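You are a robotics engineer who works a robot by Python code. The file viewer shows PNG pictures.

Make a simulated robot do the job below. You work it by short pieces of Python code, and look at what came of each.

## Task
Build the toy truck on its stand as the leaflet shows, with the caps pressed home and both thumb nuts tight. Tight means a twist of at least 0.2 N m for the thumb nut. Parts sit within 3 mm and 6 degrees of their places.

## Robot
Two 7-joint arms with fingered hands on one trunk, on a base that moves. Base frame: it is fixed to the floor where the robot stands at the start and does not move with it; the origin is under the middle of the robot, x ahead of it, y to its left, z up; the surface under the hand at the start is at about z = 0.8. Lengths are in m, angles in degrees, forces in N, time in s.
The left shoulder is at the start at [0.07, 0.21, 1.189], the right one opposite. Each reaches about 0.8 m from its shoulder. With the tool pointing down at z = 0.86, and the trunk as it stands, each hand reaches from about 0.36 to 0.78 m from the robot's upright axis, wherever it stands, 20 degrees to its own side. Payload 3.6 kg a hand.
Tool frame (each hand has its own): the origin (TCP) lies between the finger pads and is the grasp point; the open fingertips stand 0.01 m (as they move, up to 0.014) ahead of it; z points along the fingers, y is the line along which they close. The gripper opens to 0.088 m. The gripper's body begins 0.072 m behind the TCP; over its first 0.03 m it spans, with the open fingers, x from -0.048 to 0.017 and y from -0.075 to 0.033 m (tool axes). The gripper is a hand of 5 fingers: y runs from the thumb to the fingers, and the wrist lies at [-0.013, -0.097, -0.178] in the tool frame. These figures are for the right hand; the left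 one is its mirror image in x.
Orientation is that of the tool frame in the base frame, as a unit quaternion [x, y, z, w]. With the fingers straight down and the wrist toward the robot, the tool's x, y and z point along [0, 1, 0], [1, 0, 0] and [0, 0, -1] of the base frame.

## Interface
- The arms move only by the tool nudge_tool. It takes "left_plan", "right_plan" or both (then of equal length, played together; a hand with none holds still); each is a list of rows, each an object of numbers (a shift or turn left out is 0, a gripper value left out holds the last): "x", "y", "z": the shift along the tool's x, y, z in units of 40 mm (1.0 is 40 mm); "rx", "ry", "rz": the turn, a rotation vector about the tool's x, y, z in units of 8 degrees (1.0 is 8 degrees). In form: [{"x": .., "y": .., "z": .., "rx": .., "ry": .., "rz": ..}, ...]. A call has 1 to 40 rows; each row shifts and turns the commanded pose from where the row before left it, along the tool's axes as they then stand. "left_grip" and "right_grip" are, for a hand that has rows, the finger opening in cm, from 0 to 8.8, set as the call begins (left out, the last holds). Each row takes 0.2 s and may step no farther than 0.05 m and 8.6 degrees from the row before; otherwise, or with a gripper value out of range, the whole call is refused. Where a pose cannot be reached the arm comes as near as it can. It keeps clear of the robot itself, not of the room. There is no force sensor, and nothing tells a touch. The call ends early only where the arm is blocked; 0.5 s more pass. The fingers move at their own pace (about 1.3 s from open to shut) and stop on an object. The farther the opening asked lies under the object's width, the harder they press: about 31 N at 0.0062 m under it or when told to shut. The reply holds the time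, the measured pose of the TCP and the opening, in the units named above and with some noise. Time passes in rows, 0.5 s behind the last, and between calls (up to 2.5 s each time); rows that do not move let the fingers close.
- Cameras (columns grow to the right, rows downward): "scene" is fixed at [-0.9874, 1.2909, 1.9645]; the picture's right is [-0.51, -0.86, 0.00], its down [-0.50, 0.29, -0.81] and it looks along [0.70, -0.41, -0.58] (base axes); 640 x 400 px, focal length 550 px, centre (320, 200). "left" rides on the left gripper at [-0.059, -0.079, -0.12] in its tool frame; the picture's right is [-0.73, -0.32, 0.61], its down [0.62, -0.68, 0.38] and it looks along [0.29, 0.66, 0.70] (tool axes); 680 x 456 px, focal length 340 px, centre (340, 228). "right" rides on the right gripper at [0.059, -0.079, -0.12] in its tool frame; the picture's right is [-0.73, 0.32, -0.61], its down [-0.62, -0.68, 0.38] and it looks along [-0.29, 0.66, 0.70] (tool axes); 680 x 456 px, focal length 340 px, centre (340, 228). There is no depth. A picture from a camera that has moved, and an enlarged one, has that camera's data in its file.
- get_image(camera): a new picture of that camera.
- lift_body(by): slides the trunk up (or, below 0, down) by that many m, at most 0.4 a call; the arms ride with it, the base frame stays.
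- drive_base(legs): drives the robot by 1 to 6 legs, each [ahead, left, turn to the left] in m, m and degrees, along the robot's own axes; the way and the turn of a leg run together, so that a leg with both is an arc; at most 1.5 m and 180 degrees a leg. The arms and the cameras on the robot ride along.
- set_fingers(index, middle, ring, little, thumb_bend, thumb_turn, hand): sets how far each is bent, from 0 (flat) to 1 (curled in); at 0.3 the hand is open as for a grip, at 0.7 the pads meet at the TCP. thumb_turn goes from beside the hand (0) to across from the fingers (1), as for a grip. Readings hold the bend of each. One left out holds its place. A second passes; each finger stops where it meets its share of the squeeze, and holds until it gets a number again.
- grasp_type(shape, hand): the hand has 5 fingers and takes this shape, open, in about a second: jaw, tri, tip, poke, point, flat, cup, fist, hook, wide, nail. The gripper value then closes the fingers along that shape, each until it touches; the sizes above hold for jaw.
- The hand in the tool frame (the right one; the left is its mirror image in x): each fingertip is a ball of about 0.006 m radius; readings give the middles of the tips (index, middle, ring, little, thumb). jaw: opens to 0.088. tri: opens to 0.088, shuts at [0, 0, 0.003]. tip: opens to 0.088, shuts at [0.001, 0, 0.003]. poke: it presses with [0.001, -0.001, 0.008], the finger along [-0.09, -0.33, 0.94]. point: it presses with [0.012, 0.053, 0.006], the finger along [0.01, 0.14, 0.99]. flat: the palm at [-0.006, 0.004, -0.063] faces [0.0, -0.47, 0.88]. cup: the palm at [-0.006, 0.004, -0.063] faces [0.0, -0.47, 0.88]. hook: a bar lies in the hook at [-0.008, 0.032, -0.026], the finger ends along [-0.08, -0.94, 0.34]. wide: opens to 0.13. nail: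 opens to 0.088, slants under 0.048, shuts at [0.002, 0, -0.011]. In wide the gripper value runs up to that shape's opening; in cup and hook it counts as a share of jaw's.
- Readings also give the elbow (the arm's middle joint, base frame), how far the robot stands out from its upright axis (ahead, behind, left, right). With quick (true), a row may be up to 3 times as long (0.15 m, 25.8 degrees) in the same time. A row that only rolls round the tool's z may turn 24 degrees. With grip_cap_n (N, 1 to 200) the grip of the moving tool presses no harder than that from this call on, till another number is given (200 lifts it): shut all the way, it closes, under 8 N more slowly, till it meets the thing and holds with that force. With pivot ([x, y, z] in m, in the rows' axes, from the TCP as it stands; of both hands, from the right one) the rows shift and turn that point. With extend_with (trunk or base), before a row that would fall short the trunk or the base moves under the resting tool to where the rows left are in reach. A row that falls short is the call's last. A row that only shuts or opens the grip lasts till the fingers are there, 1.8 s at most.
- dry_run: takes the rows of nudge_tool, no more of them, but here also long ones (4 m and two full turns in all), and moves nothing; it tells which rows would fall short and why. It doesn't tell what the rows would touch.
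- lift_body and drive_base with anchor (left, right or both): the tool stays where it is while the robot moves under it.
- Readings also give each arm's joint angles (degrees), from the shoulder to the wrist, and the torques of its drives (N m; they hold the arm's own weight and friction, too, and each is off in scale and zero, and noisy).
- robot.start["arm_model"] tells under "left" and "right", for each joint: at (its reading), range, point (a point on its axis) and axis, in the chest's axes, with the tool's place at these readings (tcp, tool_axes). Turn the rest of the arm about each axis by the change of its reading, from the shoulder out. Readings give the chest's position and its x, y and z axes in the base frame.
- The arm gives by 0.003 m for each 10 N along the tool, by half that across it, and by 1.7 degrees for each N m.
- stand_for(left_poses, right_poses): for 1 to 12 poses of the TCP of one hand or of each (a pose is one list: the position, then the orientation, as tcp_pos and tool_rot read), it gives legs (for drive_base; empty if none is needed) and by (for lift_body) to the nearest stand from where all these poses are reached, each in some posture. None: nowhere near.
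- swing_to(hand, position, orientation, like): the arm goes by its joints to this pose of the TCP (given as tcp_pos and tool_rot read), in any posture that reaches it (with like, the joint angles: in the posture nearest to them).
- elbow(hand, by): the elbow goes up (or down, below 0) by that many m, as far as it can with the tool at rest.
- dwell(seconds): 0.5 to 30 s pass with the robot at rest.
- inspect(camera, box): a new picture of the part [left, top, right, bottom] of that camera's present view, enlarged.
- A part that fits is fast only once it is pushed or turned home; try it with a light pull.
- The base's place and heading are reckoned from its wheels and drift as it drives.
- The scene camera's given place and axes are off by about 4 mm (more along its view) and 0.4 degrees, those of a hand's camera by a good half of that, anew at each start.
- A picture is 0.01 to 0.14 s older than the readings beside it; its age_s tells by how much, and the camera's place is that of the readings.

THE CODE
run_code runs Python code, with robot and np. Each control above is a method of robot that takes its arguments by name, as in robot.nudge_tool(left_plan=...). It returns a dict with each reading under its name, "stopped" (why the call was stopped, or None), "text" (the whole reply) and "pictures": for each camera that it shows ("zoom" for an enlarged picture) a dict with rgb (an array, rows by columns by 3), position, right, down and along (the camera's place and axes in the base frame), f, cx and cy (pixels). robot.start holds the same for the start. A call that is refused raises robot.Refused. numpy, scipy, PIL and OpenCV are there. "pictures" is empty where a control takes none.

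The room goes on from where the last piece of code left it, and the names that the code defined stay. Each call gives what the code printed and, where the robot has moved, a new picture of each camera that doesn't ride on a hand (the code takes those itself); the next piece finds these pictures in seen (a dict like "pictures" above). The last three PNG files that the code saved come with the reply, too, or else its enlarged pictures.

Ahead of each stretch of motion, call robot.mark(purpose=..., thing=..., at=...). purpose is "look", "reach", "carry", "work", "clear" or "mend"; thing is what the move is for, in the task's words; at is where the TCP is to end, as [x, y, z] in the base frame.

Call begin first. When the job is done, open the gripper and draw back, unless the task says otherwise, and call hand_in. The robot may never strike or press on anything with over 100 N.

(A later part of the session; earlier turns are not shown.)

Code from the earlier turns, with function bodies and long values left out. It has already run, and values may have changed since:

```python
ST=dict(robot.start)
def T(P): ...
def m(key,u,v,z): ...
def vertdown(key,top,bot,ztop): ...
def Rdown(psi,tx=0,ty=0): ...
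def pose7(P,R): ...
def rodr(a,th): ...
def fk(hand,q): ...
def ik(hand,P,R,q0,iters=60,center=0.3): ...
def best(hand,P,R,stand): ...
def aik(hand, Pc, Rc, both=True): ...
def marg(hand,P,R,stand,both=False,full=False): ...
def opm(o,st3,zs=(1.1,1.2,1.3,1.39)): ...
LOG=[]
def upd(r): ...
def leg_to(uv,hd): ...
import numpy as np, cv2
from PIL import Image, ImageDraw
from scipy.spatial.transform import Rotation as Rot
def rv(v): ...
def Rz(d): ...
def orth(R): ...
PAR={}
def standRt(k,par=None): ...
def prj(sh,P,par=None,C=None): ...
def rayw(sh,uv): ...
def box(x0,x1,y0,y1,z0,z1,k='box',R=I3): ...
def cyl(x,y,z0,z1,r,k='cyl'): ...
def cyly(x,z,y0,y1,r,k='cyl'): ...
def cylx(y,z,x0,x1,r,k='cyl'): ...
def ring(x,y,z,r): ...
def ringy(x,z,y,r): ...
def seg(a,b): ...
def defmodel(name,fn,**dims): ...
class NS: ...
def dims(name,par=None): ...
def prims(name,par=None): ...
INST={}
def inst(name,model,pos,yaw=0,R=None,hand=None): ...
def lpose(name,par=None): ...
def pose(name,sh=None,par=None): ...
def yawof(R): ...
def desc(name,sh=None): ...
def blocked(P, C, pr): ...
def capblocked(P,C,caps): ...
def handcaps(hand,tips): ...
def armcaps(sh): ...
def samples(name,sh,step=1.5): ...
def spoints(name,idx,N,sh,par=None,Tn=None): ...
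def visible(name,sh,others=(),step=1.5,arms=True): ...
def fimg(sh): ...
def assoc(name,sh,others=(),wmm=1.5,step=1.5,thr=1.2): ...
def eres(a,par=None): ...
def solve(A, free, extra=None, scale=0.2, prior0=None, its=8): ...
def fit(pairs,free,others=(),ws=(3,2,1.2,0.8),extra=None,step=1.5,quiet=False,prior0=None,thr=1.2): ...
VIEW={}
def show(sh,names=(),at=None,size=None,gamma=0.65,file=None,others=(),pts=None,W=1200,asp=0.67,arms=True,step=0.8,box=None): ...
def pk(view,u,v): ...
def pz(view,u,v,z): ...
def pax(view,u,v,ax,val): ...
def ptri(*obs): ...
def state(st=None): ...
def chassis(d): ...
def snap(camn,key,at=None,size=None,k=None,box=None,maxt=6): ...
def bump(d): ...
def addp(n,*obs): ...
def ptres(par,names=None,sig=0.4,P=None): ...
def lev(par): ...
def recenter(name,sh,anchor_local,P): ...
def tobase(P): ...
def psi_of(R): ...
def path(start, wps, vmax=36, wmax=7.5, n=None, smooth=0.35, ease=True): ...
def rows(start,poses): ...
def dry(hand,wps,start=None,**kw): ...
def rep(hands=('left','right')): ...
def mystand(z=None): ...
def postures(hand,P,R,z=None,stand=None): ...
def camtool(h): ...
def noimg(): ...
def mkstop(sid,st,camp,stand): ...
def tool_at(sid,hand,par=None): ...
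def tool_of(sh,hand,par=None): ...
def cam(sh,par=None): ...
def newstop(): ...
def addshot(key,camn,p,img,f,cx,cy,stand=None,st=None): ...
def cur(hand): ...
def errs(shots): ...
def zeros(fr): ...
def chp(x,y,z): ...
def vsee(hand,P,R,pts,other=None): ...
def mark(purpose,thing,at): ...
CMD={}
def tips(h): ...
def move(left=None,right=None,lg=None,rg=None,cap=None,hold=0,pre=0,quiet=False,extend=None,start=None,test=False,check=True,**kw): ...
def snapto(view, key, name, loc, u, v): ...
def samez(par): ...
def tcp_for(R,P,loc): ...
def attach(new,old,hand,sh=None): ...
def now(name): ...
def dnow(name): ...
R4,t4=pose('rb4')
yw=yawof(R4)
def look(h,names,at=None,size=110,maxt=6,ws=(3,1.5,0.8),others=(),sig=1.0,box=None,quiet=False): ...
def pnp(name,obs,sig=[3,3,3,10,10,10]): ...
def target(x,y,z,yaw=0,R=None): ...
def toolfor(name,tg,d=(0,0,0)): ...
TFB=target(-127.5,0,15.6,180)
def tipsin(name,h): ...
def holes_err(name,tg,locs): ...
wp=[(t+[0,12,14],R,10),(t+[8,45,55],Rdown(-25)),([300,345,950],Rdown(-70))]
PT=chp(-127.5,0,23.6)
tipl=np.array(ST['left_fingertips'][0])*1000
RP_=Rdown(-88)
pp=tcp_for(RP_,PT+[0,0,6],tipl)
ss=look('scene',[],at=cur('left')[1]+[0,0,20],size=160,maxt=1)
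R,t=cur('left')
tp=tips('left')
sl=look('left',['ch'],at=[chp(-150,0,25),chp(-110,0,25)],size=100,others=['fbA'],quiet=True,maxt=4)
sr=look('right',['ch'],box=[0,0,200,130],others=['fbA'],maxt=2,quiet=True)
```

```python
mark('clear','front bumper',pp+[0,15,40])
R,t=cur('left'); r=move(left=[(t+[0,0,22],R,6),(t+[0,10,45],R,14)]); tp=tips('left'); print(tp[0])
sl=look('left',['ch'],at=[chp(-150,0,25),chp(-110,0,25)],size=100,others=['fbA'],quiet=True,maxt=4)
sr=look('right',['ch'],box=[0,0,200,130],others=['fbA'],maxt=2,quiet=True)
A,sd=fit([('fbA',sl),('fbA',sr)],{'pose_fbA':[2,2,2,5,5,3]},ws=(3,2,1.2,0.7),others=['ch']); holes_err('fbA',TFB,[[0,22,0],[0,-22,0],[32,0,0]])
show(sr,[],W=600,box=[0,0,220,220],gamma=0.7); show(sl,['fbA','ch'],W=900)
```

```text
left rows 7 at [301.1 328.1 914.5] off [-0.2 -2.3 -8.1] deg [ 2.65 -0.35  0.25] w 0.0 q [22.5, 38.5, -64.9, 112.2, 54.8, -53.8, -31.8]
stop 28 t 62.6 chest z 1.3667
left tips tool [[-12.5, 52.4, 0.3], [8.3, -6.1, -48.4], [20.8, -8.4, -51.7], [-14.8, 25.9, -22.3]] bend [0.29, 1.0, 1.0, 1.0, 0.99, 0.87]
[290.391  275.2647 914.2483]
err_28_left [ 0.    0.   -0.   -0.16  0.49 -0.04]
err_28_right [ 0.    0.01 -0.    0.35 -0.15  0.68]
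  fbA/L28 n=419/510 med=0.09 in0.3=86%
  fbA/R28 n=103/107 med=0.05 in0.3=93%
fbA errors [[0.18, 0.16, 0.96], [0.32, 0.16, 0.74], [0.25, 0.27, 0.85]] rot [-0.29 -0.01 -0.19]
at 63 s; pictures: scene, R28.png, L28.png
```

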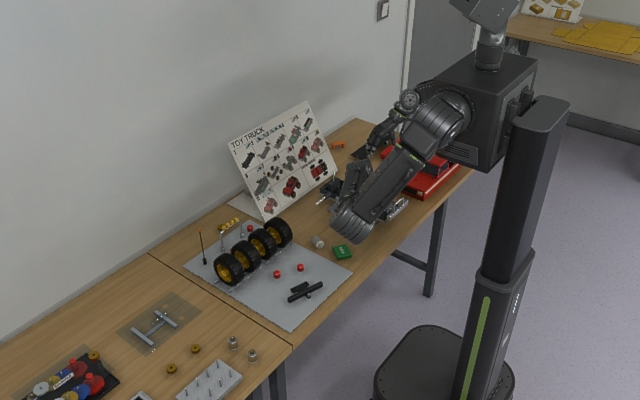

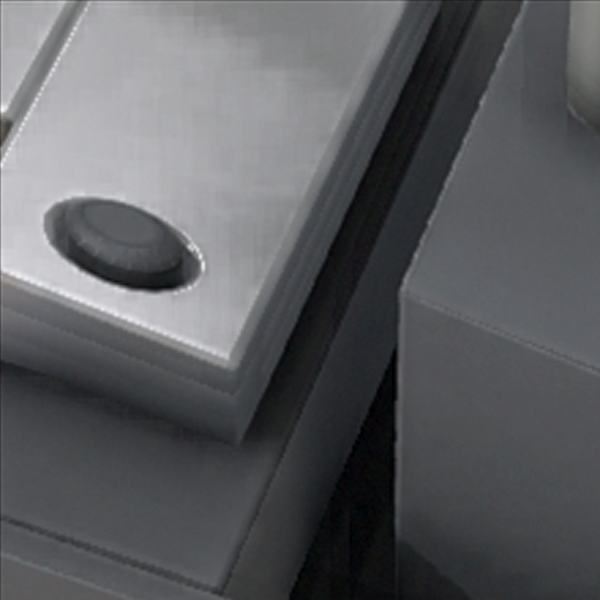

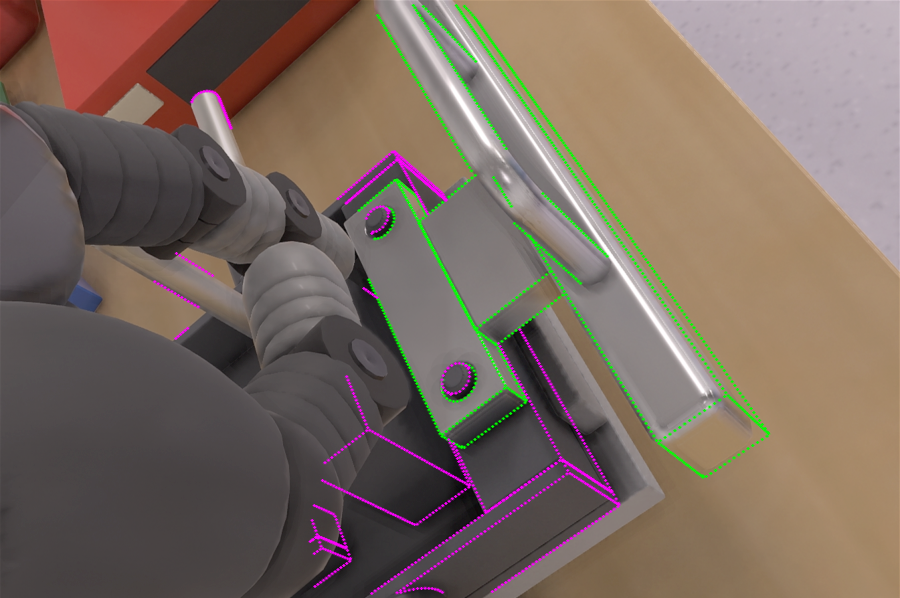

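```python
_move=move
def move(left=None,right=None,fromcmd=(),test=False,**kw):
    st={h:CMD[h] for h in fromcmd}
    r=_move(left=left,right=right,start=st,test=test,**kw)
    if not test:
        for h,w in (('left',left),('right',right)):
            if w: CMD[h]=(w[-1][1],np.array(w[-1][0],float))
    return r
RBp=Rdown(yw,0,-8); gr=tcp_for(RBp,t4+R4@[31.5,39,9.5],[0,0,3.0]); print(gr)
mark('reach','rear bumper',gr)
wp=[([305,430,945],Rdown(-110)),([305,580,930],Rdown(-165,0,-8)),(gr+[0,0,55],RBp)]
if move(left=wp+[(gr,RBp)],test=True):
    r=move(left=wp)
    upd(robot.grasp_type(shape='tri',hand='left')); newstop(); tips('left')
    sl=look('left',['rb4','capA','capB'],at=[t4+[0,0,10],PAR['pose_capA'][:3]],size=110)
    show(sl,['rb4','capA','capB'],W=900)
```

```text
[293.6627 657.212  818.4708]
n=18 every row is in reach
left rows 17 at [292.  655.8 873.4] off [-1.7 -1.4 -0.1] deg [-0.33  0.19 -0.11] w 0.0 q [70.2, 50.0, -126.4, 91.4, 85.8, -75.3, -149.0]
stop 29 t 66.4 chest z 1.3681
left tips tool [[-7.4, 48.5, 1.6], [6.4, 42.0, 4.4], [20.4, -5.8, -47.7], [-0.8, -46.7, 1.7]] bend [0.3, 0.37, 0.95, 0.97, 0.33, 0.96]
  rb4/L30 n=444/455 med=0.14 in0.3=72%
err_30_left [ 0.   -0.    0.    1.51  0.52  1.44]
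at 67 s; pictures: scene, L30.png
```

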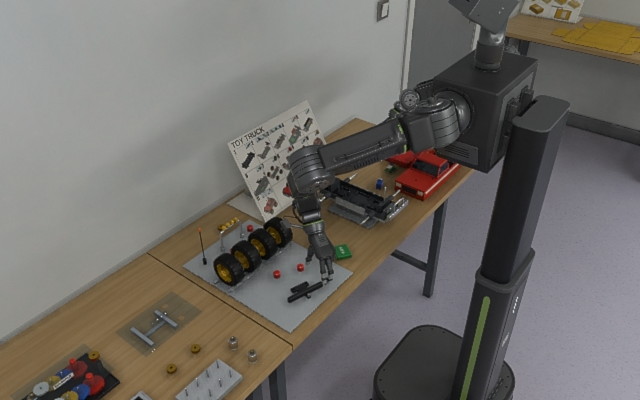

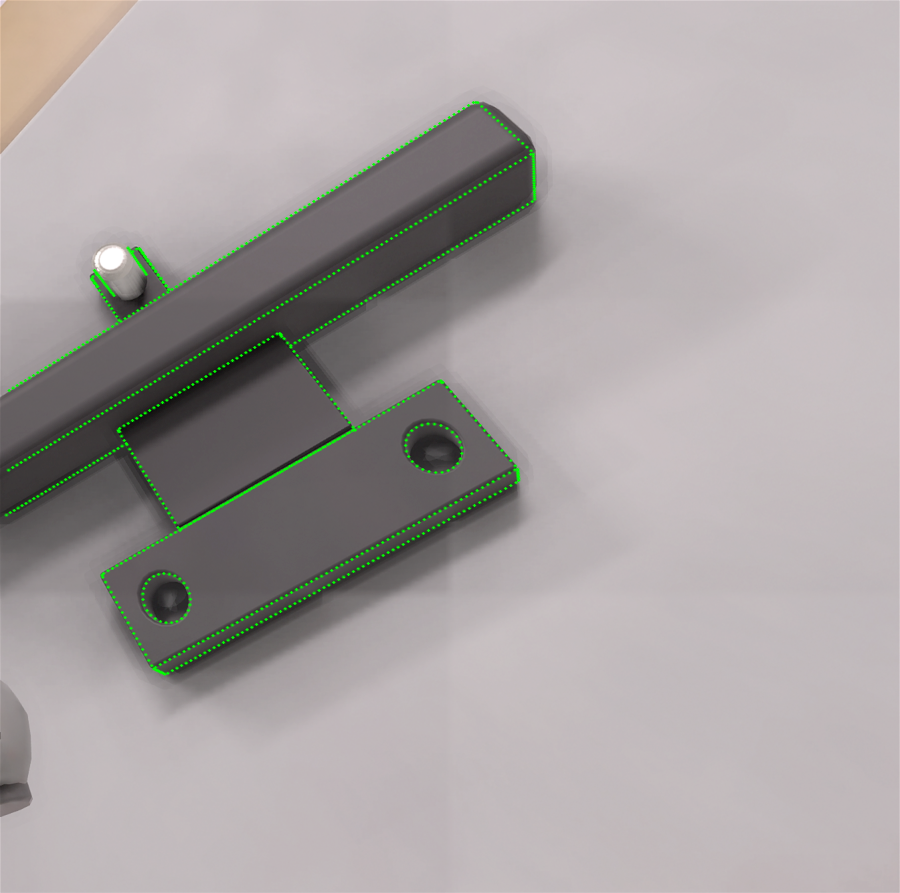

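```python
r=move(left=[(gr+[0,0,20],RBp,14),(gr,RBp,7)],lg=26,cap=200)
r=move(left=[],lg=7.5,n=0); tipsin('rb4','left')
sl=look('left',[],at=[t4+[0,0,10]],size=120,maxt=4)
inst('rb5','rb',t4,yw); fit([('rb5',sl)],{'pose_rb5':[3,3,.1,1,1,3]},ws=(3,2,1.2,0.7)); print(desc('rb5'))
attach('rbh','rb5','left')
TRB=target(127.5,0,16.2,0)
mark('carry','rear bumper',toolfor('rbh',TRB)[0])
R,t=cur('left'); r=move(left=[(t+[0,0,10],R,6),(t+[0,-3,45],R,16)])
sl=look('left',[],at=[now('rbh')[1]+[0,0,10]],size=120,maxt=4)
print(dnow('rbh')); fit([('rbh',sl)],{'pose_rbh':[2,2,2,4,4,4]},ws=(4,3,2,1.2,0.7)); print(dnow('rbh')); tipsin('rbh','left')
show(sl,['rbh'],W=900)
```

```text
left rows 7 at [293.3 659.  816.9] off [-0.4  1.8 -1.6] deg [ 0.05 -0.07 -0.01] w 24.2 q [62.6, 43.0, -126.8, 78.6, 87.0, -69.2, -152.5]
stop 31 t 69.1 chest z 1.3679
left rows 1 at [293.3 657.6 816.1] off [ 0.  -1.4 -0.8] deg [ 0.06 -0.13 -0.1 ] w 8.9 q [62.5, 42.8, -126.7, 78.4, 87.0, -69.2, -152.5]
stop 32 t 70.5 chest z 1.3679
left tips tool [[-6.8, 10.5, 2.6], [5.5, 10.3, 2.7], [20.9, -7.3, -51.1], [-0.9, -9.2, 1.2]] bend [0.67, 0.67, 0.99, 1.0, 0.65, 1.0]
tips in rb4 [[42.4, 32.1, 8.5], [42.3, 44.2, 6.6], [22.7, 38.2, 9.1]]
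  rb5/L32 n=440/442 med=0.15 in0.3=74%
rb5: [334.29 683.63 806.02]  rx -1.24 ry 0.79 yaw 160.88
left rows 6 at [294.5 656.3 863.3] off [1.3 1.8 2.2] deg [-0.06  0.05  0.02] w 8.8 q [68.8, 48.5, -126.4, 89.3, 85.5, -74.2, -148.9]
stop 33 t 72.4 chest z 1.3679
rbh: [335.52 682.39 853.16] rx -1.16 ry 0.76 yaw 160.89
  rbh/L33 n=409/439 med=0.13 in0.3=81%
rbh: [336.04 681.79 852.11] rx 0.80 ry 2.98 yaw 160.86
left tips tool [[-8.3, 9.1, 2.4], [7.5, 9.5, 1.7], [21.4, -3.7, -55.1], [-1.4, -9.7, 2.2]] bend [0.67, 0.67, 1.0, 1.0, 0.66, 1.0]
tips in rbh [[39.6, 29.5, 11.6], [39.6, 45.3, 9.9], [20.7, 35.8, 9.8]]
at 72 s; pictures: scene, L33.png
```

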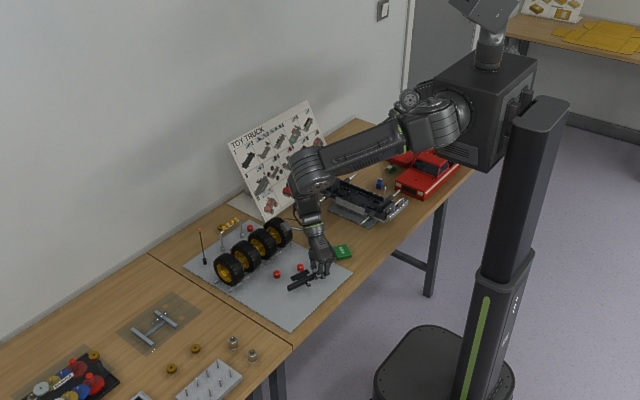

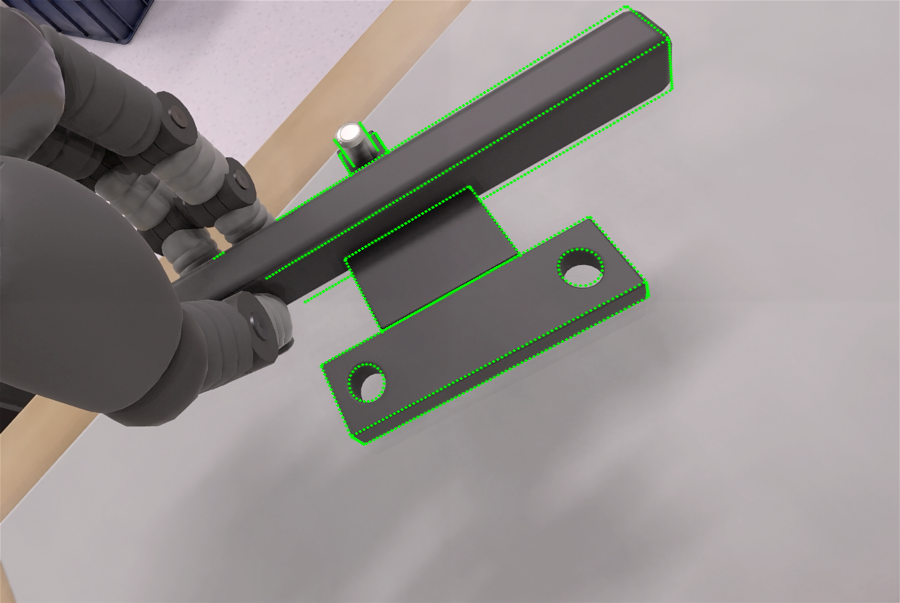

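```python
def sdf(P,pr):
    out=np.full(len(P),1e3)
    for k,c,h,R in pr:
        if k not in ('box','cyl','obox','ocyl','side'): continue
        o=(P-c)@R
        q=np.abs(o)-h if 'box' in k else np.stack([np.hypot(o[:,0],o[:,1])-h[0],np.abs(o[:,2])-h[2]],1)
        out=np.minimum(out,np.linalg.norm(np.maximum(q,0),axis=1)+np.minimum(q.max(1),0))
    return out
def surf(pr,step=4):
    out=[]
    for k,c,h,R in pr:
        if 'box' in k:
            g=[np.linspace(-1,1,max(2,int(2*x/step)+1)) for x in h]; N=np.stack(np.meshgrid(*g),-1).reshape(-1,3); N=N[np.abs(N).max(1)>.999]
        elif k in('cyl','ocyl','side'):
            a=np.linspace(0,2*np.pi,max(8,int(6.3*h[0]/step)),endpoint=False); z=np.linspace(-1,1,max(2,int(2*h[2]/step)+1))
            N=np.array([[np.cos(x),np.sin(x),y] for x in a for y in z])
        else: continue
        out.append((N*h)@R.T+c)
    return np.vstack(out)
defmodel('wheel',lambda d:[cyly(0,0,-d.w,d.w,d.R,'ocyl'),ringy(0,0,d.w,d.rr),ringy(0,0,-d.w,d.rr),ringy(0,0,d.hy,d.hr),ringy(0,0,d.hy,d.br)],w=20,R=49,rr=27,hy=20,hr=9,br=4.5)
for i,v in enumerate([574,648,721.4,794]): inst('w%d'%(i+1),'wheel',[515.6,v,857.5])
a=np.radians(29); 
defmodel('leaf',lambda d:[('obox',np.array([631+150*np.sin(a)+2,300,803+150*np.cos(a)]),np.array([2,211,150.]),Rot.from_euler('y',29,degrees=True).as_matrix()),box(632,790,90,510,800,805,'obox')]); inst('leaf','leaf',[0,0,0])
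defmodel('table',lambda d:[box(208,830,-320,1500,770,803,'obox'),box(250,690,535,830,803,806,'obox'),box(828,900,-400,1500,0,2000,'obox')]); inst('table','table',[0,0,0])
defmodel('roll',lambda d:[cyl(0,s*d.y,0,d.z0,d.r0) for s in(-1,1)]+[cyl(0,s*d.y,d.z0,d.z-8,d.r,'side') for s in(-1,1)]+[cyly(0,d.z,-d.y+8,d.y-8,d.r,'side')]+[cylx(y*d.lp,d.lz,-d.lx,d.lx,d.lr) for y in(-1.5,-.5,.5,1.5)],y=44.5,z0=12,r0=6,z=74,r=4.2,lp=18.1,lz=84,lx=5,lr=5.8)
inst('roll','roll',[639,662.5,806])
defmodel('ant',lambda d:[cyl(0,0,0,d.z0,d.r0),cyl(0,0,d.z0,d.z1,d.r,'side'),cyl(0,0,d.z1,d.z2,d.r2)],z0=18,r0=5.5,z1=131,r=1.6,z2=140,r2=3.2); inst('ant','ant',[638.8,782.6,806])
inst('capC','cap',[643.6,573.8,806]); inst('capD','cap',[602,692.6,806]); inst('nut2','nut',[729,627.2,803.1])
WORLD=['ch','fbA','w1','w2','w3','w4','leaf','table','roll','ant','capA','capB','capC','capD','bat','mot','servo','clamp','deck','nut1','nut2']
def handspheres(h,tp=None):
    C=[];Rr=[]
    sx=1 if h=='right' else -1; tp=np.array(ST[h+'_fingertips'] if tp is None else tp)*1000; A=lambda x,y,z: np.array([sx*x,y,z],float); cp=[]
    for i,x in enumerate([10,-6,-22,-37]):
        k=A(x,24,-58); t=tp[i]; d=t-k; L=np.linalg.norm(d); n=np.array([0,d[2],-d[1]])/L
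        m=(k+t)/2+n*np.sqrt(max(0,(35 if i<3 else 29)**2-L*L/4)); cp+=[(k,m,9,8),(m,t,7.5,6.2),(k,A(x*.75,-35,-100),10,13)]
    t=tp[4]; k=A(2,-32,-80); m=k+(t-k)*0.55; m[1]-=max(0,(t[1]+50))*0.25
    cp+=[(k,m,15,9),(m,t,8.5,6.3),(A(-13,-55,-122),A(-13,-97,-178),42,48),(A(59,-83,-125),A(59,-84,-126),20,20)]
    for a,b,r0,r1 in cp:
        for s in np.linspace(0,1,max(2,int(np.linalg.norm(b-a)/4))): C.append(a+(b-a)*s); Rr.append(r0+(r1-r0)*s)
    return np.array(C),np.array(Rr)
def clear(h,wps,held=None,skip=(),tp=None,start=None,top=4,**kw):
    S=start or cur(h); ps=path(S,wps,n=3*len(path(S,wps,**kw)),**kw) if wps else [S]; C,Rr=handspheres(h,tp); res={}
    if held: Rl,tl=lpose(held); Q=surf(prims(INST[held]['model']))@Rl.T+tl
    for o in WORLD:
        if o in skip: continue
        Ro,to=lpose(o); pr=prims(INST[o]['model'])
        for i,(R,t) in enumerate(ps):
            d=sdf((C@R.T+t-to)@Ro,pr)-Rr; j=d.argmin()
            if d[j]<res.get(('hand',o),[99])[0]: res['hand',o]=(d[j],i,C[j].round().tolist())
            if held:
                d=sdf((Q@R.T+t-to)@Ro,pr).min()
                if d<res.get((held,o),[99])[0]: res[held,o]=(d,i,'')
    print('clear:','; '.join('%s-%s %.1f @%d/%d %s'%(*k,v[0],v[1]+1,len(ps),v[2]) for k,v in sorted(res.items(),key=lambda x:x[1][0])[:top]))
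hv=toolfor('rbh',TRB,[0,0,22]); print(hv[0],psi_of(hv[1]))
wp=[([305,600,935],Rdown(-170,0,-8)),([420,430,985],Rdown(-85,0,-8)),toolfor('rbh',TRB,[6,8,85]),hv+(16,)]
clear('left',wp,'rbh'); move(left=wp+[toolfor('rbh',TRB)],test=True)
```

```text
[576.7626 300.5797 903.9736] 1.6435277849543495
clear: rbh-ch 9.4 @99/99 ; hand-ch 25.6 @99/99 [-1.0, -10.0, 2.0]; rbh-table 46.1 @1/99 ; hand-table 51.1 @1/99 [8.0, 10.0, 2.0]
n=33 every row is in reach
at 72 s; pictures: scene
```

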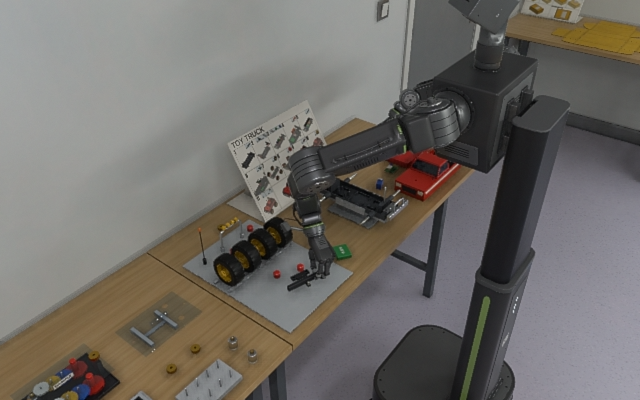

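```python
r=move(left=wp)
def both(held,at,size=100,names=['ch'],ws=(4,3,2,1.2,0.7),sig=[2,2,2,4,4,4],hands=('left','right'),oth=(),maxt=4):
    ss=[look(h,names,at=at,size=size,others=[held]+list(oth),quiet=True,maxt=maxt) for h in hands]
    if INST[held]['hand'] and INST[held]['hand'] not in hands: print('no own view')
    fit([(held,s) for s in ss],{'pose_'+held:sig},ws=ws,others=list(names)+list(oth)); return ss
sl,sr=both('rbh',[chp(150,0,35),chp(100,0,25)],size=110); holes_err('rbh',TRB,[[0,22,0],[0,-22,0]])
show(sl,['rbh','ch'],W=900); show(sr,['rbh','ch'],W=900)
```

```text
left rows 33 at [576.8 299.9 901.5] off [-0.  -0.7 -2.5] deg [ 0.47 -0.09  0.09] w 8.8 q [57.8, 12.9, -95.7, 65.2, 21.3, -46.5, 88.6]
stop 34 t 79.9 chest z 1.3641
err_34_left [ 0.   -0.    0.    0.02  0.07 -0.62]
err_34_right [-0.01  0.01  0.01 -0.01  0.21 -1.03]
  rbh/L34 n=259/444 med=0.27 in0.3=54%
  rbh/R34 n=157/342 med=0.24 in0.3=63%
rbh errors [[0.07, -0.3, 15.7], [-0.2, -0.26, 17.61]] rot [-2.5  -4.5  -0.26]
at 80 s; pictures: scene, L34.png, R34.png
```

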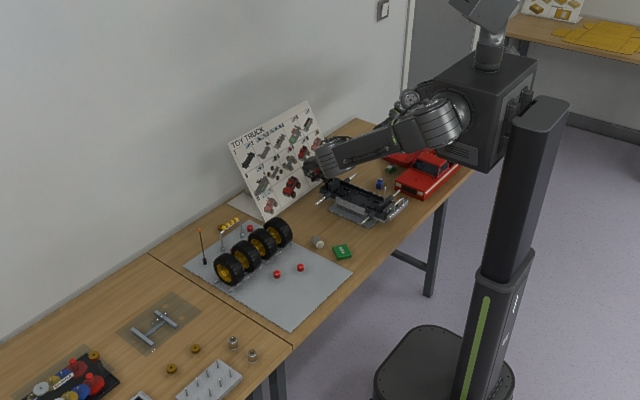

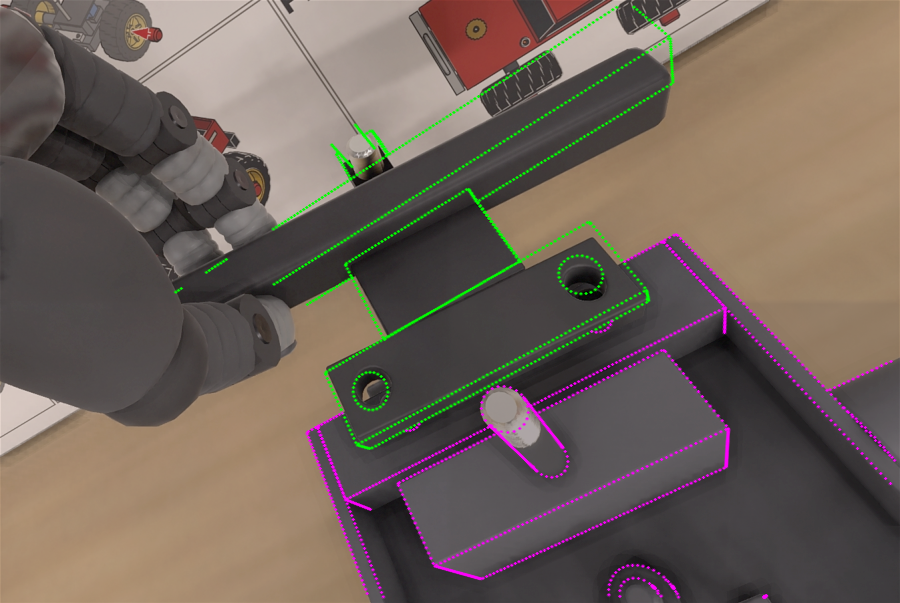

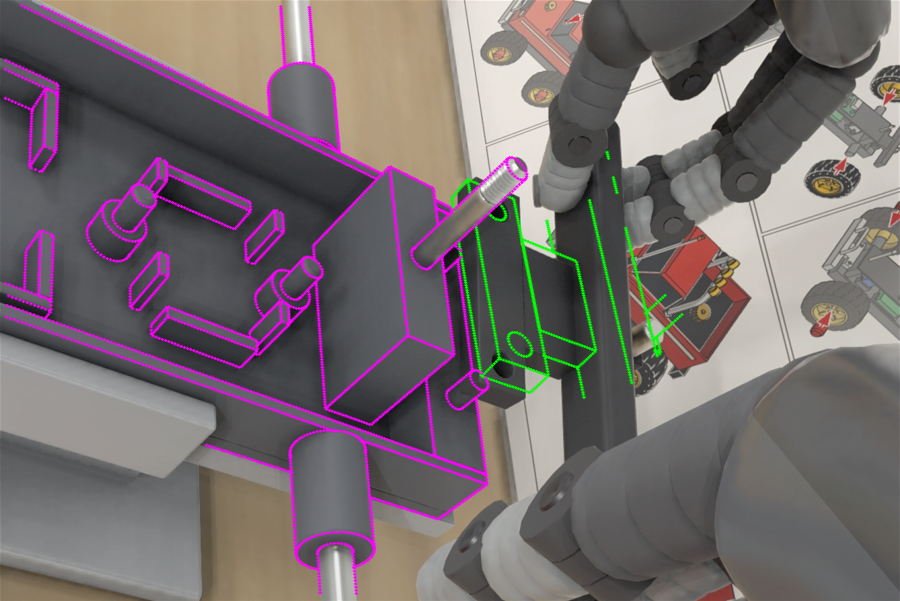

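```python
pnp('rbh',[('L34',585,281,[0,-22,7.5]),('L34',372,386,[0,22,7.5]),('L34',594,238,[7.4,-29,7.5]),('L34',359,146,[46.6,0,19]),('R34',502,369,[0,-22,7.5])],sig=[5,5,5,20,20,20])
holes_err('rbh',TRB,[[0,22,0],[0,-22,0]])
fit([('rbh',sl),('rbh',sr)],{'pose_rbh':[2,2,2,4,4,4]},ws=(2,1.2,0.7),others=['ch']); holes_err('rbh',TRB,[[0,22,0],[0,-22,0]]); tipsin('rbh','left')
a=show(sl,['rbh'],others=['ch'],W=700,at=now('rbh')[1]+[15,0,5],size=130,file=False); b=show(sr,['rbh'],others=['ch'],W=700,at=now('rbh')[1]+[15,0,5],size=130,file=False); Image.fromarray(np.hstack([a,b])).save('c.png')
```

```text
pnp rms 0.19
rbh errors [[-1.17, -0.16, 17.25], [0.35, 0.66, 8.96]] rot [10.79  4.49  2.42]
  rbh/L34 n=418/460 med=0.07 in0.3=96%
  rbh/R34 n=339/352 med=0.15 in0.3=83%
rbh errors [[-0.4, 0.06, 16.98], [0.43, 0.65, 9.83]] rot [ 9.36 -0.08  1.08]
left tips tool [[-7.1, 8.8, 2.8], [8.0, 10.3, 3.1], [21.5, -3.0, -54.8], [-1.2, -11.5, 1.8]] bend [0.67, 0.67, 1.0, 1.0, 0.66, 1.0]
tips in rbh [[39.9, 31.3, 11.4], [41.4, 45.6, 6.6], [19.6, 36.8, 9.6]]
at 80 s; pictures: c.png
```

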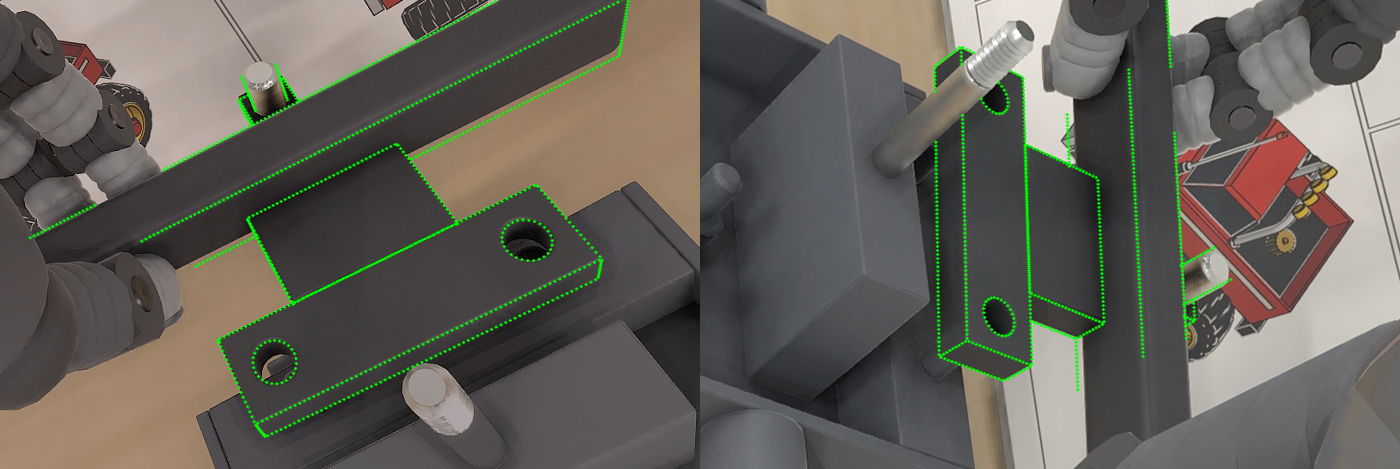

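```python
tg=(Rot.from_euler('x',-0.8,degrees=True).as_matrix()@TRB[0],TRB[1])
wp=[toolfor('rbh',tg,[0,0,11.6])]; clear('left',wp,'rbh')
r=move(left=wp,wmax=3,vmax=5)
sl,sr=both('rbh',[chp(150,0,35),chp(100,0,25)],size=110,ws=(2.5,1.5,0.8)); holes_err('rbh',TRB,[[0,22,0],[0,-22,0]])
def two(s1,s2,names,at,size=130,others=['ch'],W=650,**kw):
    a=show(s1,names,others=others,W=W,at=at,size=size,file=False,**kw); VIEW['A']=VIEW[s1]; b=show(s2,names,others=others,W=W,at=at,size=size,file=False,**kw); VIEW['B']=VIEW[s2]
    h=min(len(a),len(b)); Image.fromarray(np.hstack([a[:h],b[:h]])).save('c.png')
two(sl,sr,['rbh'],now('rbh')[1]+[15,0,5])
```

```text
Traceback (most recent call last):
  File "code69", line 3, in <module>
    wp=[toolfor('rbh',tg,[0,0,11.6])]; clear('left',wp,'rbh')
                                       ~~~~~^^^^^^^^^^^^^^^^^
  File "code66", line 47, in clear
    Ro,to=lpose(o); pr=prims(INST[o]['model'])
                       ~~~~~^^^^^^^^^^^^^^^^^^
  File "code66", line 24, in <lambda>
    defmodel('leaf',lambda d:[('obox',np.array([631+150*np.sin(a)+2,300,803+150*np.cos(a)]),np.array([2,211,150.]),Rot.from_euler('y',29,degrees=True).as_matrix()),box(632,790,90,510,800,805,'obox')]); inst('leaf','leaf',[0,0,0])
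                                      ~~~~~~~~^^^^^^^^^^^^^^^^^^^^^^^^^^^^^^^^^^^^^^^^^^^^^
ValueError: setting an array element with a sequence. The requested array has an inhomogeneous shape after 1 dimensions. The detected shape was (3,) + inhomogeneous part.
at 80 s; pictures: none, as the robot has not moved
```

```python
defmodel('leaf',lambda d:[('obox',np.array([705.7,300,934.2]),np.array([2,211,150.]),Rot.from_euler('y',29,degrees=True).as_matrix()),box(632,790,90,510,800,805,'obox')])
def two(s1,s2,names,at,size=130,others=['ch'],W=650,**kw):
    a=show(s1,names,others=others,W=W,at=at,size=size,file=False,**kw); VIEW['A']=VIEW[s1]; b=show(s2,names,others=others,W=W,at=at,size=size,file=False,**kw); VIEW['B']=VIEW[s2]
    h=min(len(a),len(b)); Image.fromarray(np.hstack([a[:h],b[:h]])).save('c.png')
def tilt(tg,ax,deg): return (Rot.from_euler(ax,deg,degrees=True).as_matrix()@tg[0],tg[1])
wp=[toolfor('rbh',tilt(TRB,'x',-0.8),[0,0,11.6])]; clear('left',wp,'rbh')
r=move(left=wp,wmax=3,vmax=5)
sl,sr=both('rbh',[chp(150,0,35),chp(100,0,25)],size=110,ws=(2.5,1.5,0.8)); holes_err('rbh',TRB,[[0,22,0],[0,-22,0]])
two(sl,sr,['rbh'],now('rbh')[1]+[15,0,5])
```

```text
clear: rbh-ch 0.9 @1/6 ; hand-ch 18.3 @6/6 [-1.0, -12.0, 2.0]; hand-leaf 65.2 @6/6 [7.0, 32.0, -24.0]; rbh-leaf 66.2 @6/6 
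left rows 5 at [577.7 300.5 893.4] off [ 0.2 -1.1  1.1] deg [-0.33  0.27 -0.02] w 8.5 q [55.1, 16.1, -93.5, 63.6, 21.2, -33.7, 91.1]
stop 35 t 81.6 chest z 1.3664
err_35_left [ 0.   -0.    0.    0.2   0.24 -0.61]
err_35_right [-0.01  0.01  0.01 -0.01  0.28 -1.07]
  rbh/L35 n=214/461 med=0.22 in0.3=59%
  rbh/R35 n=140/347 med=0.23 in0.3=60%
rbh errors [[-0.02, -0.57, 11.72], [-0.19, -0.55, 12.72]] rot [-1.29 -0.33 -0.22]
at 82 s; pictures: scene, c.png
```

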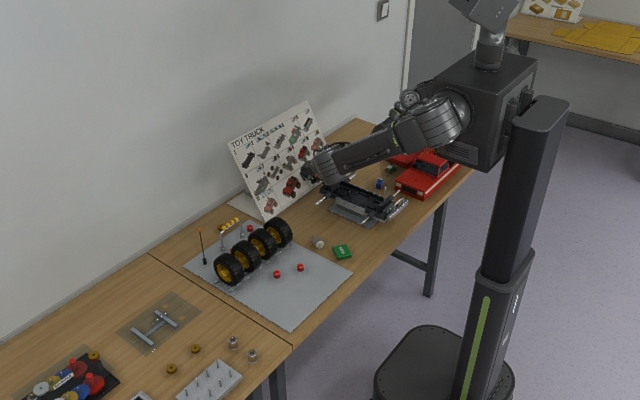

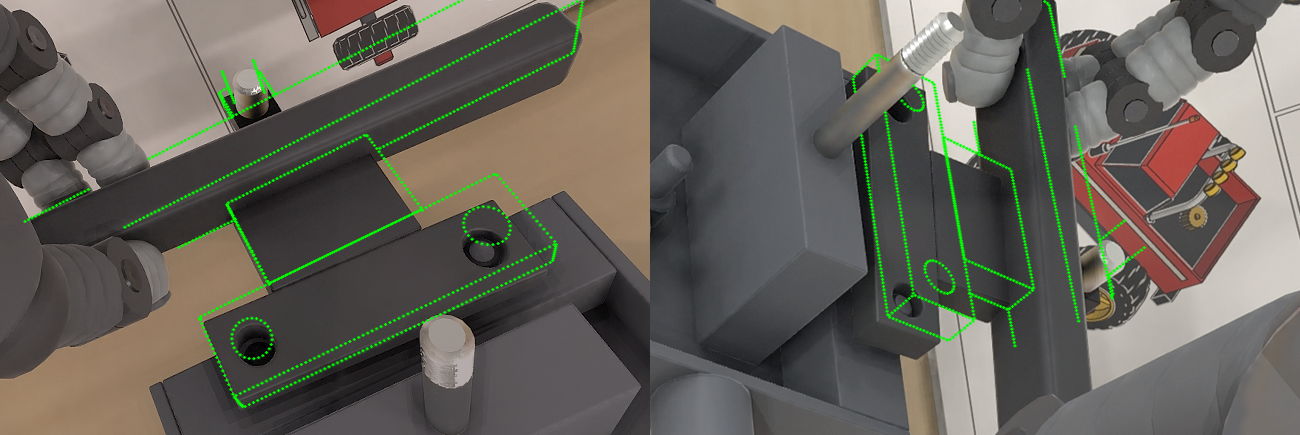

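```python
pnp('rbh',[('A',484,248,[0,-22,7.5]),('A',257,345,[0,22,7.5]),('A',493,200,[7.4,-29,7.5]),('A',246,78,[46.6,0,19]),('B',906-650,300,[0,-22,7.5])],sig=[5,5,5,20,20,20])
holes_err('rbh',TRB,[[0,22,0],[0,-22,0]])
fit([('rbh',sl),('rbh',sr)],{'pose_rbh':[2,2,2,4,4,4]},ws=(2,1.2,0.7),others=['ch']); holes_err('rbh',TRB,[[0,22,0],[0,-22,0]]); tipsin('rbh','left')
two(sl,sr,['rbh'],now('rbh')[1]+[15,0,5])
```

```text
pnp rms 0.14
rbh errors [[-0.94, 0.39, 9.59], [-0.43, 0.77, 3.88]] rot [7.45 0.11 0.67]
  rbh/L35 n=419/464 med=0.07 in0.3=90%
  rbh/R35 n=315/332 med=0.10 in0.3=86%
rbh errors [[0.27, 0.29, 8.1], [-0.01, 0.48, 4.03]] rot [ 5.3  -3.1  -0.52]
left tips tool [[-7.1, 8.8, 2.8], [6.9, 10.2, 3.6], [21.0, -4.7, -50.6], [-0.8, -12.1, 2.6]] bend [0.67, 0.67, 0.98, 0.99, 0.66, 1.0]
tips in rbh [[40.7, 31.9, 12.0], [41.6, 44.3, 5.5], [19.6, 37.1, 9.9]]
at 82 s; pictures: c.png
```

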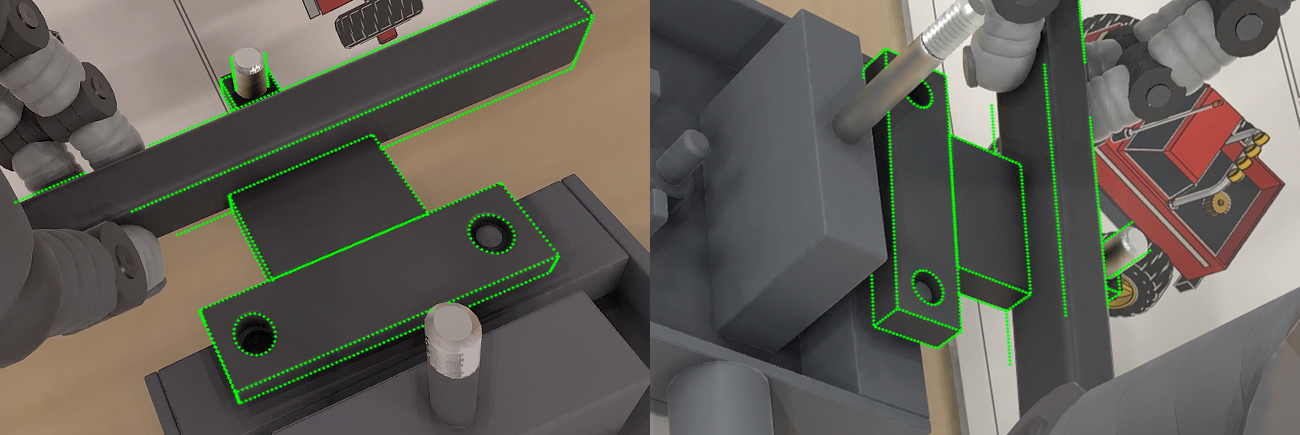

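```python
mark('work','rear bumper',cur('left')[1]+[0,0,-10])
R,t=cur('left'); r=move(left=[(t+[0,-0.3,-10.5],Rot.from_euler('y',1.5,degrees=True).as_matrix()@R)],vmax=2.6,ease=False)
inst('rbA','rb',TRB[1],R=TRB[0])
sl,sr=both('rbA',[chp(150,0,25),chp(100,0,25)],size=110,ws=(3,2.5,1.5,0.8)); holes_err('rbA',TRB,[[0,22,0],[0,-22,0]]); tipsin('rbA','left')
two(sl,sr,['rbA'],now('rbA')[1]+[15,0,5])
```

```text
left rows 5 at [577.1 300.9 881.9] off [-0.8  0.5 -0.3] deg [-0.03 -0.39 -0.06] w 8.1 q [54.6, 14.8, -93.9, 60.5, 23.4, -32.0, 89.5]
stop 36 t 83.2 chest z 1.3664
err_36_left [-0.    0.    0.01  0.21  0.05  0.41]
err_36_right [-0.01  0.01  0.02  0.12  0.37 -1.01]
  rbA/L36 n=452/453 med=0.12 in0.3=84%
  rbA/R36 n=278/288 med=0.12 in0.3=82%
rbA errors [[-0.32, -0.38, 1.19], [-0.57, -0.38, 0.42]] rot [ 1.01  0.82 -0.32]
left tips tool [[-7.6, 8.9, 3.1], [8.0, 9.6, 3.4], [21.4, -3.4, -54.4], [-0.8, -11.4, 2.2]] bend [0.66, 0.67, 1.0, 1.0, 0.66, 1.0]
tips in rbA [[40.0, 31.0, 11.6], [40.5, 45.6, 6.0], [19.6, 37.2, 9.4]]
at 83 s; pictures: scene, c.png
```

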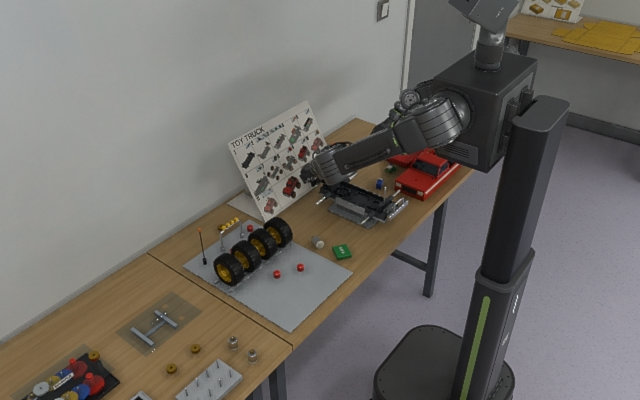

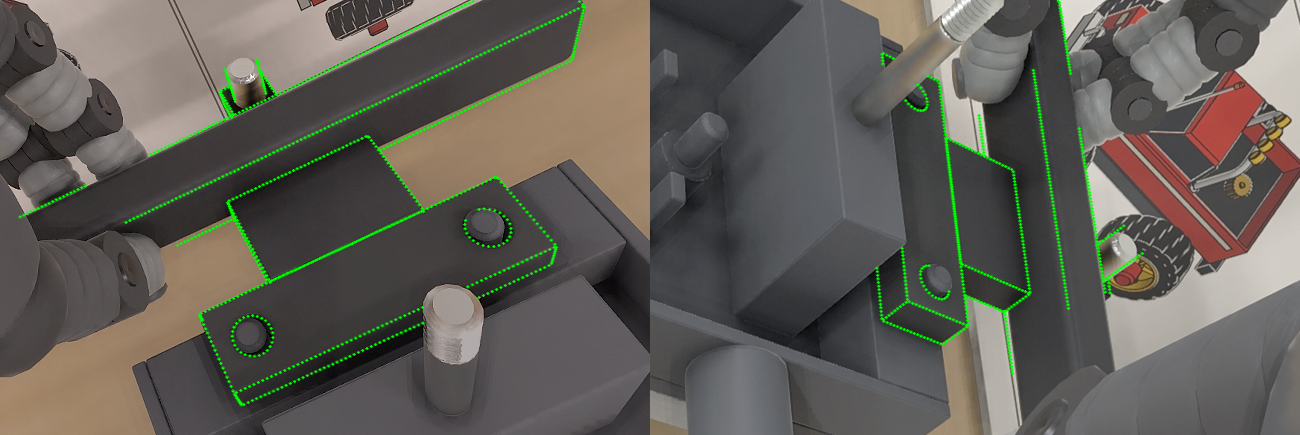

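```python
TIP_POINT=np.array([[-0.012,0.0545,-0.001],[0.0083,-0.0061,-0.048],[0.0208,-0.0084,-0.051],[0.0318,-0.0094,-0.051],[-0.0148,0.026,-0.022]])
WORLD.append('rbA')
R,t=cur('left'); mark('clear','rear bumper',t+[0,20,50])
r=move(left=[],lg=22,n=0)
PT=chp(127.5,0,24.0); RP_=Rdown(-60); pp=tcp_for(RP_,PT+[0,0,6],TIP_POINT[0]*1000); print(pp)
wp=[(t+[0,4,22],R,10),(pp+[15,30,75],RP_)]; clear('left',wp)
r=move(left=wp,vmax=25)
mark('work','rear bumper',pp)
upd(robot.grasp_type(shape='point',hand='left')); newstop(); tips('left')
wp=[(pp+[3,6,35],RP_),(pp+[0,0,6],RP_,12)]; clear('left',wp); move(left=wp+[(pp+[0,0,-12],RP_,3.5)],test=True)
sl,sr=both('rbA',[chp(150,0,25),chp(100,0,25)],size=110,ws=(4,3,2.5,1.5,0.8)); holes_err('rbA',TRB,[[0,22,0],[0,-22,0]])
two(sl,sr,['rbA'],now('rbA')[1]+[15,0,5])
```

```text
left rows 1 at [577.2 301.  882.1] off [-0.1 -0.  -0.2] deg [-0.02  0.04  0.  ] w 21.1 q [54.6, 14.8, -93.9, 60.3, 23.4, -31.8, 89.5]
stop 37 t 84.9 chest z 1.3664
[529.6734 315.935  882.5074]
clear: hand-rbA 3.7 @1/39 [-1.0, -18.0, 3.0]; hand-ch 6.2 @1/39 [-1.0, -18.0, 3.0]; hand-leaf 57.2 @1/39 [7.0, 37.0, -25.0]; hand-table 69.1 @1/39 [7.0, 17.0, 3.0]
left rows 13 at [544.4 345.1 958.2] off [-0.3 -0.9  0.7] deg [0.18 0.06 0.17] w 21.1 q [79.3, 24.7, -117.5, 74.8, 100.2, -20.5, -17.0]
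stop 38 t 88.0 chest z 1.3653
left tips tool [[-11.8, 53.9, 0.0], [8.8, -6.6, -44.2], [20.9, -8.2, -48.8], [-16.1, 27.5, -23.1]] bend [0.28, 0.97, 0.97, 0.95, 1.0, 0.58]
clear: hand-rbA 4.5 @18/18 [-12.0, 54.0, 0.0]; hand-ch 9.3 @18/18 [-12.0, 54.0, 0.0]; hand-table 79.3 @18/18 [-12.0, 54.0, 0.0]
n=11 every row is in reach
err_39_left [-0.    0.01  0.03  0.98  0.94 -0.54]
err_39_right [-0.02 -0.    0.03  0.21  0.63 -1.06]
  rbA/L39 n=520/527 med=0.12 in0.3=85%
  rbA/R39 n=339/354 med=0.12 in0.3=83%
rbA errors [[-0.0, -0.34, 0.8], [-0.18, -0.34, 0.97]] rot [-0.21  5.67 -0.25]
at 90 s; pictures: scene, c.png
```

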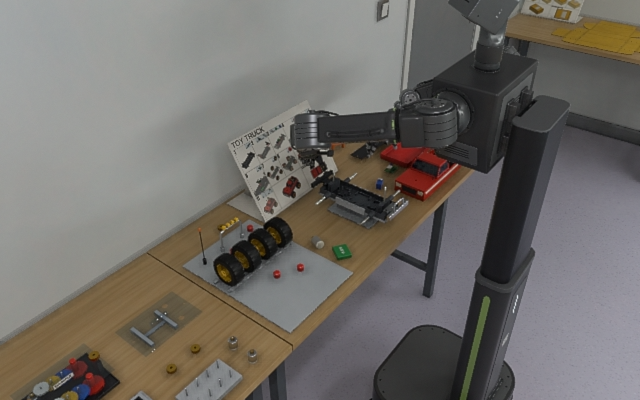

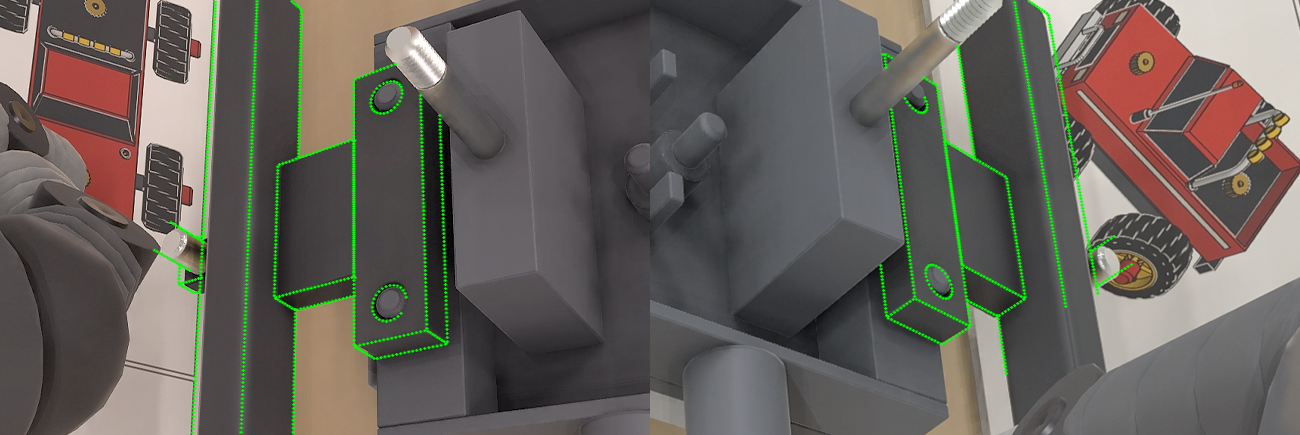

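```python
r=move(left=wp+[(pp+[0,0,-12],RP_,3.5)],vmax=20,hold=1); print(ST['left_joint torques'])
mark('clear','rear bumper',pp+[-5,25,60])
r=move(left=[(pp+[0,0,12],RP_,9),(pp+[-3,30,65],RP_,20)],fromcmd=['left'])
inst('rbA','rb',TRB[1],R=TRB[0])
sl,sr=both('rbA',[chp(150,0,25),chp(100,0,25)],size=110,ws=(4,3,2.5,1.5,0.8)); holes_err('rbA',TRB,[[0,22,0],[0,-22,0]])
two(sl,sr,['rbA'],now('rbA')[1]+[15,0,5])
```

```text
left rows 13 at [528.3 317.4 878.1] off [-1.4  1.5  7.6] deg [-1.99 -0.86  0.02] w 0.1 q [64.7, 17.9, -110.8, 61.2, 101.2, -16.6, -27.6]
stop 40 t 92.8 chest z 1.3649
[5.57, -2.08, 0.11, 0.65, -0.53, -1.07, -0.2]
left rows 8 at [525.9 345.5 947.6] off [-0.8 -0.5  0.1] deg [-0.    0.02 -0.19] w 0.1 q [80.1, 25.1, -121.4, 78.3, 95.3, -16.6, -10.6]
stop 41 t 95.3 chest z 1.3666
err_41_left [-0.01  0.01  0.03  1.01  0.93 -0.22]
err_41_right [-0.02 -0.02  0.04 -0.14 -0.22 -0.42]
  rbA/L41 n=385/461 med=0.09 in0.3=77%
  rbA/R41 n=318/332 med=0.08 in0.3=85%
rbA errors [[-0.07, -0.33, 0.2], [-0.28, -0.33, 0.17]] rot [ 0.04  0.74 -0.27]
at 95 s; pictures: scene, c.png
```

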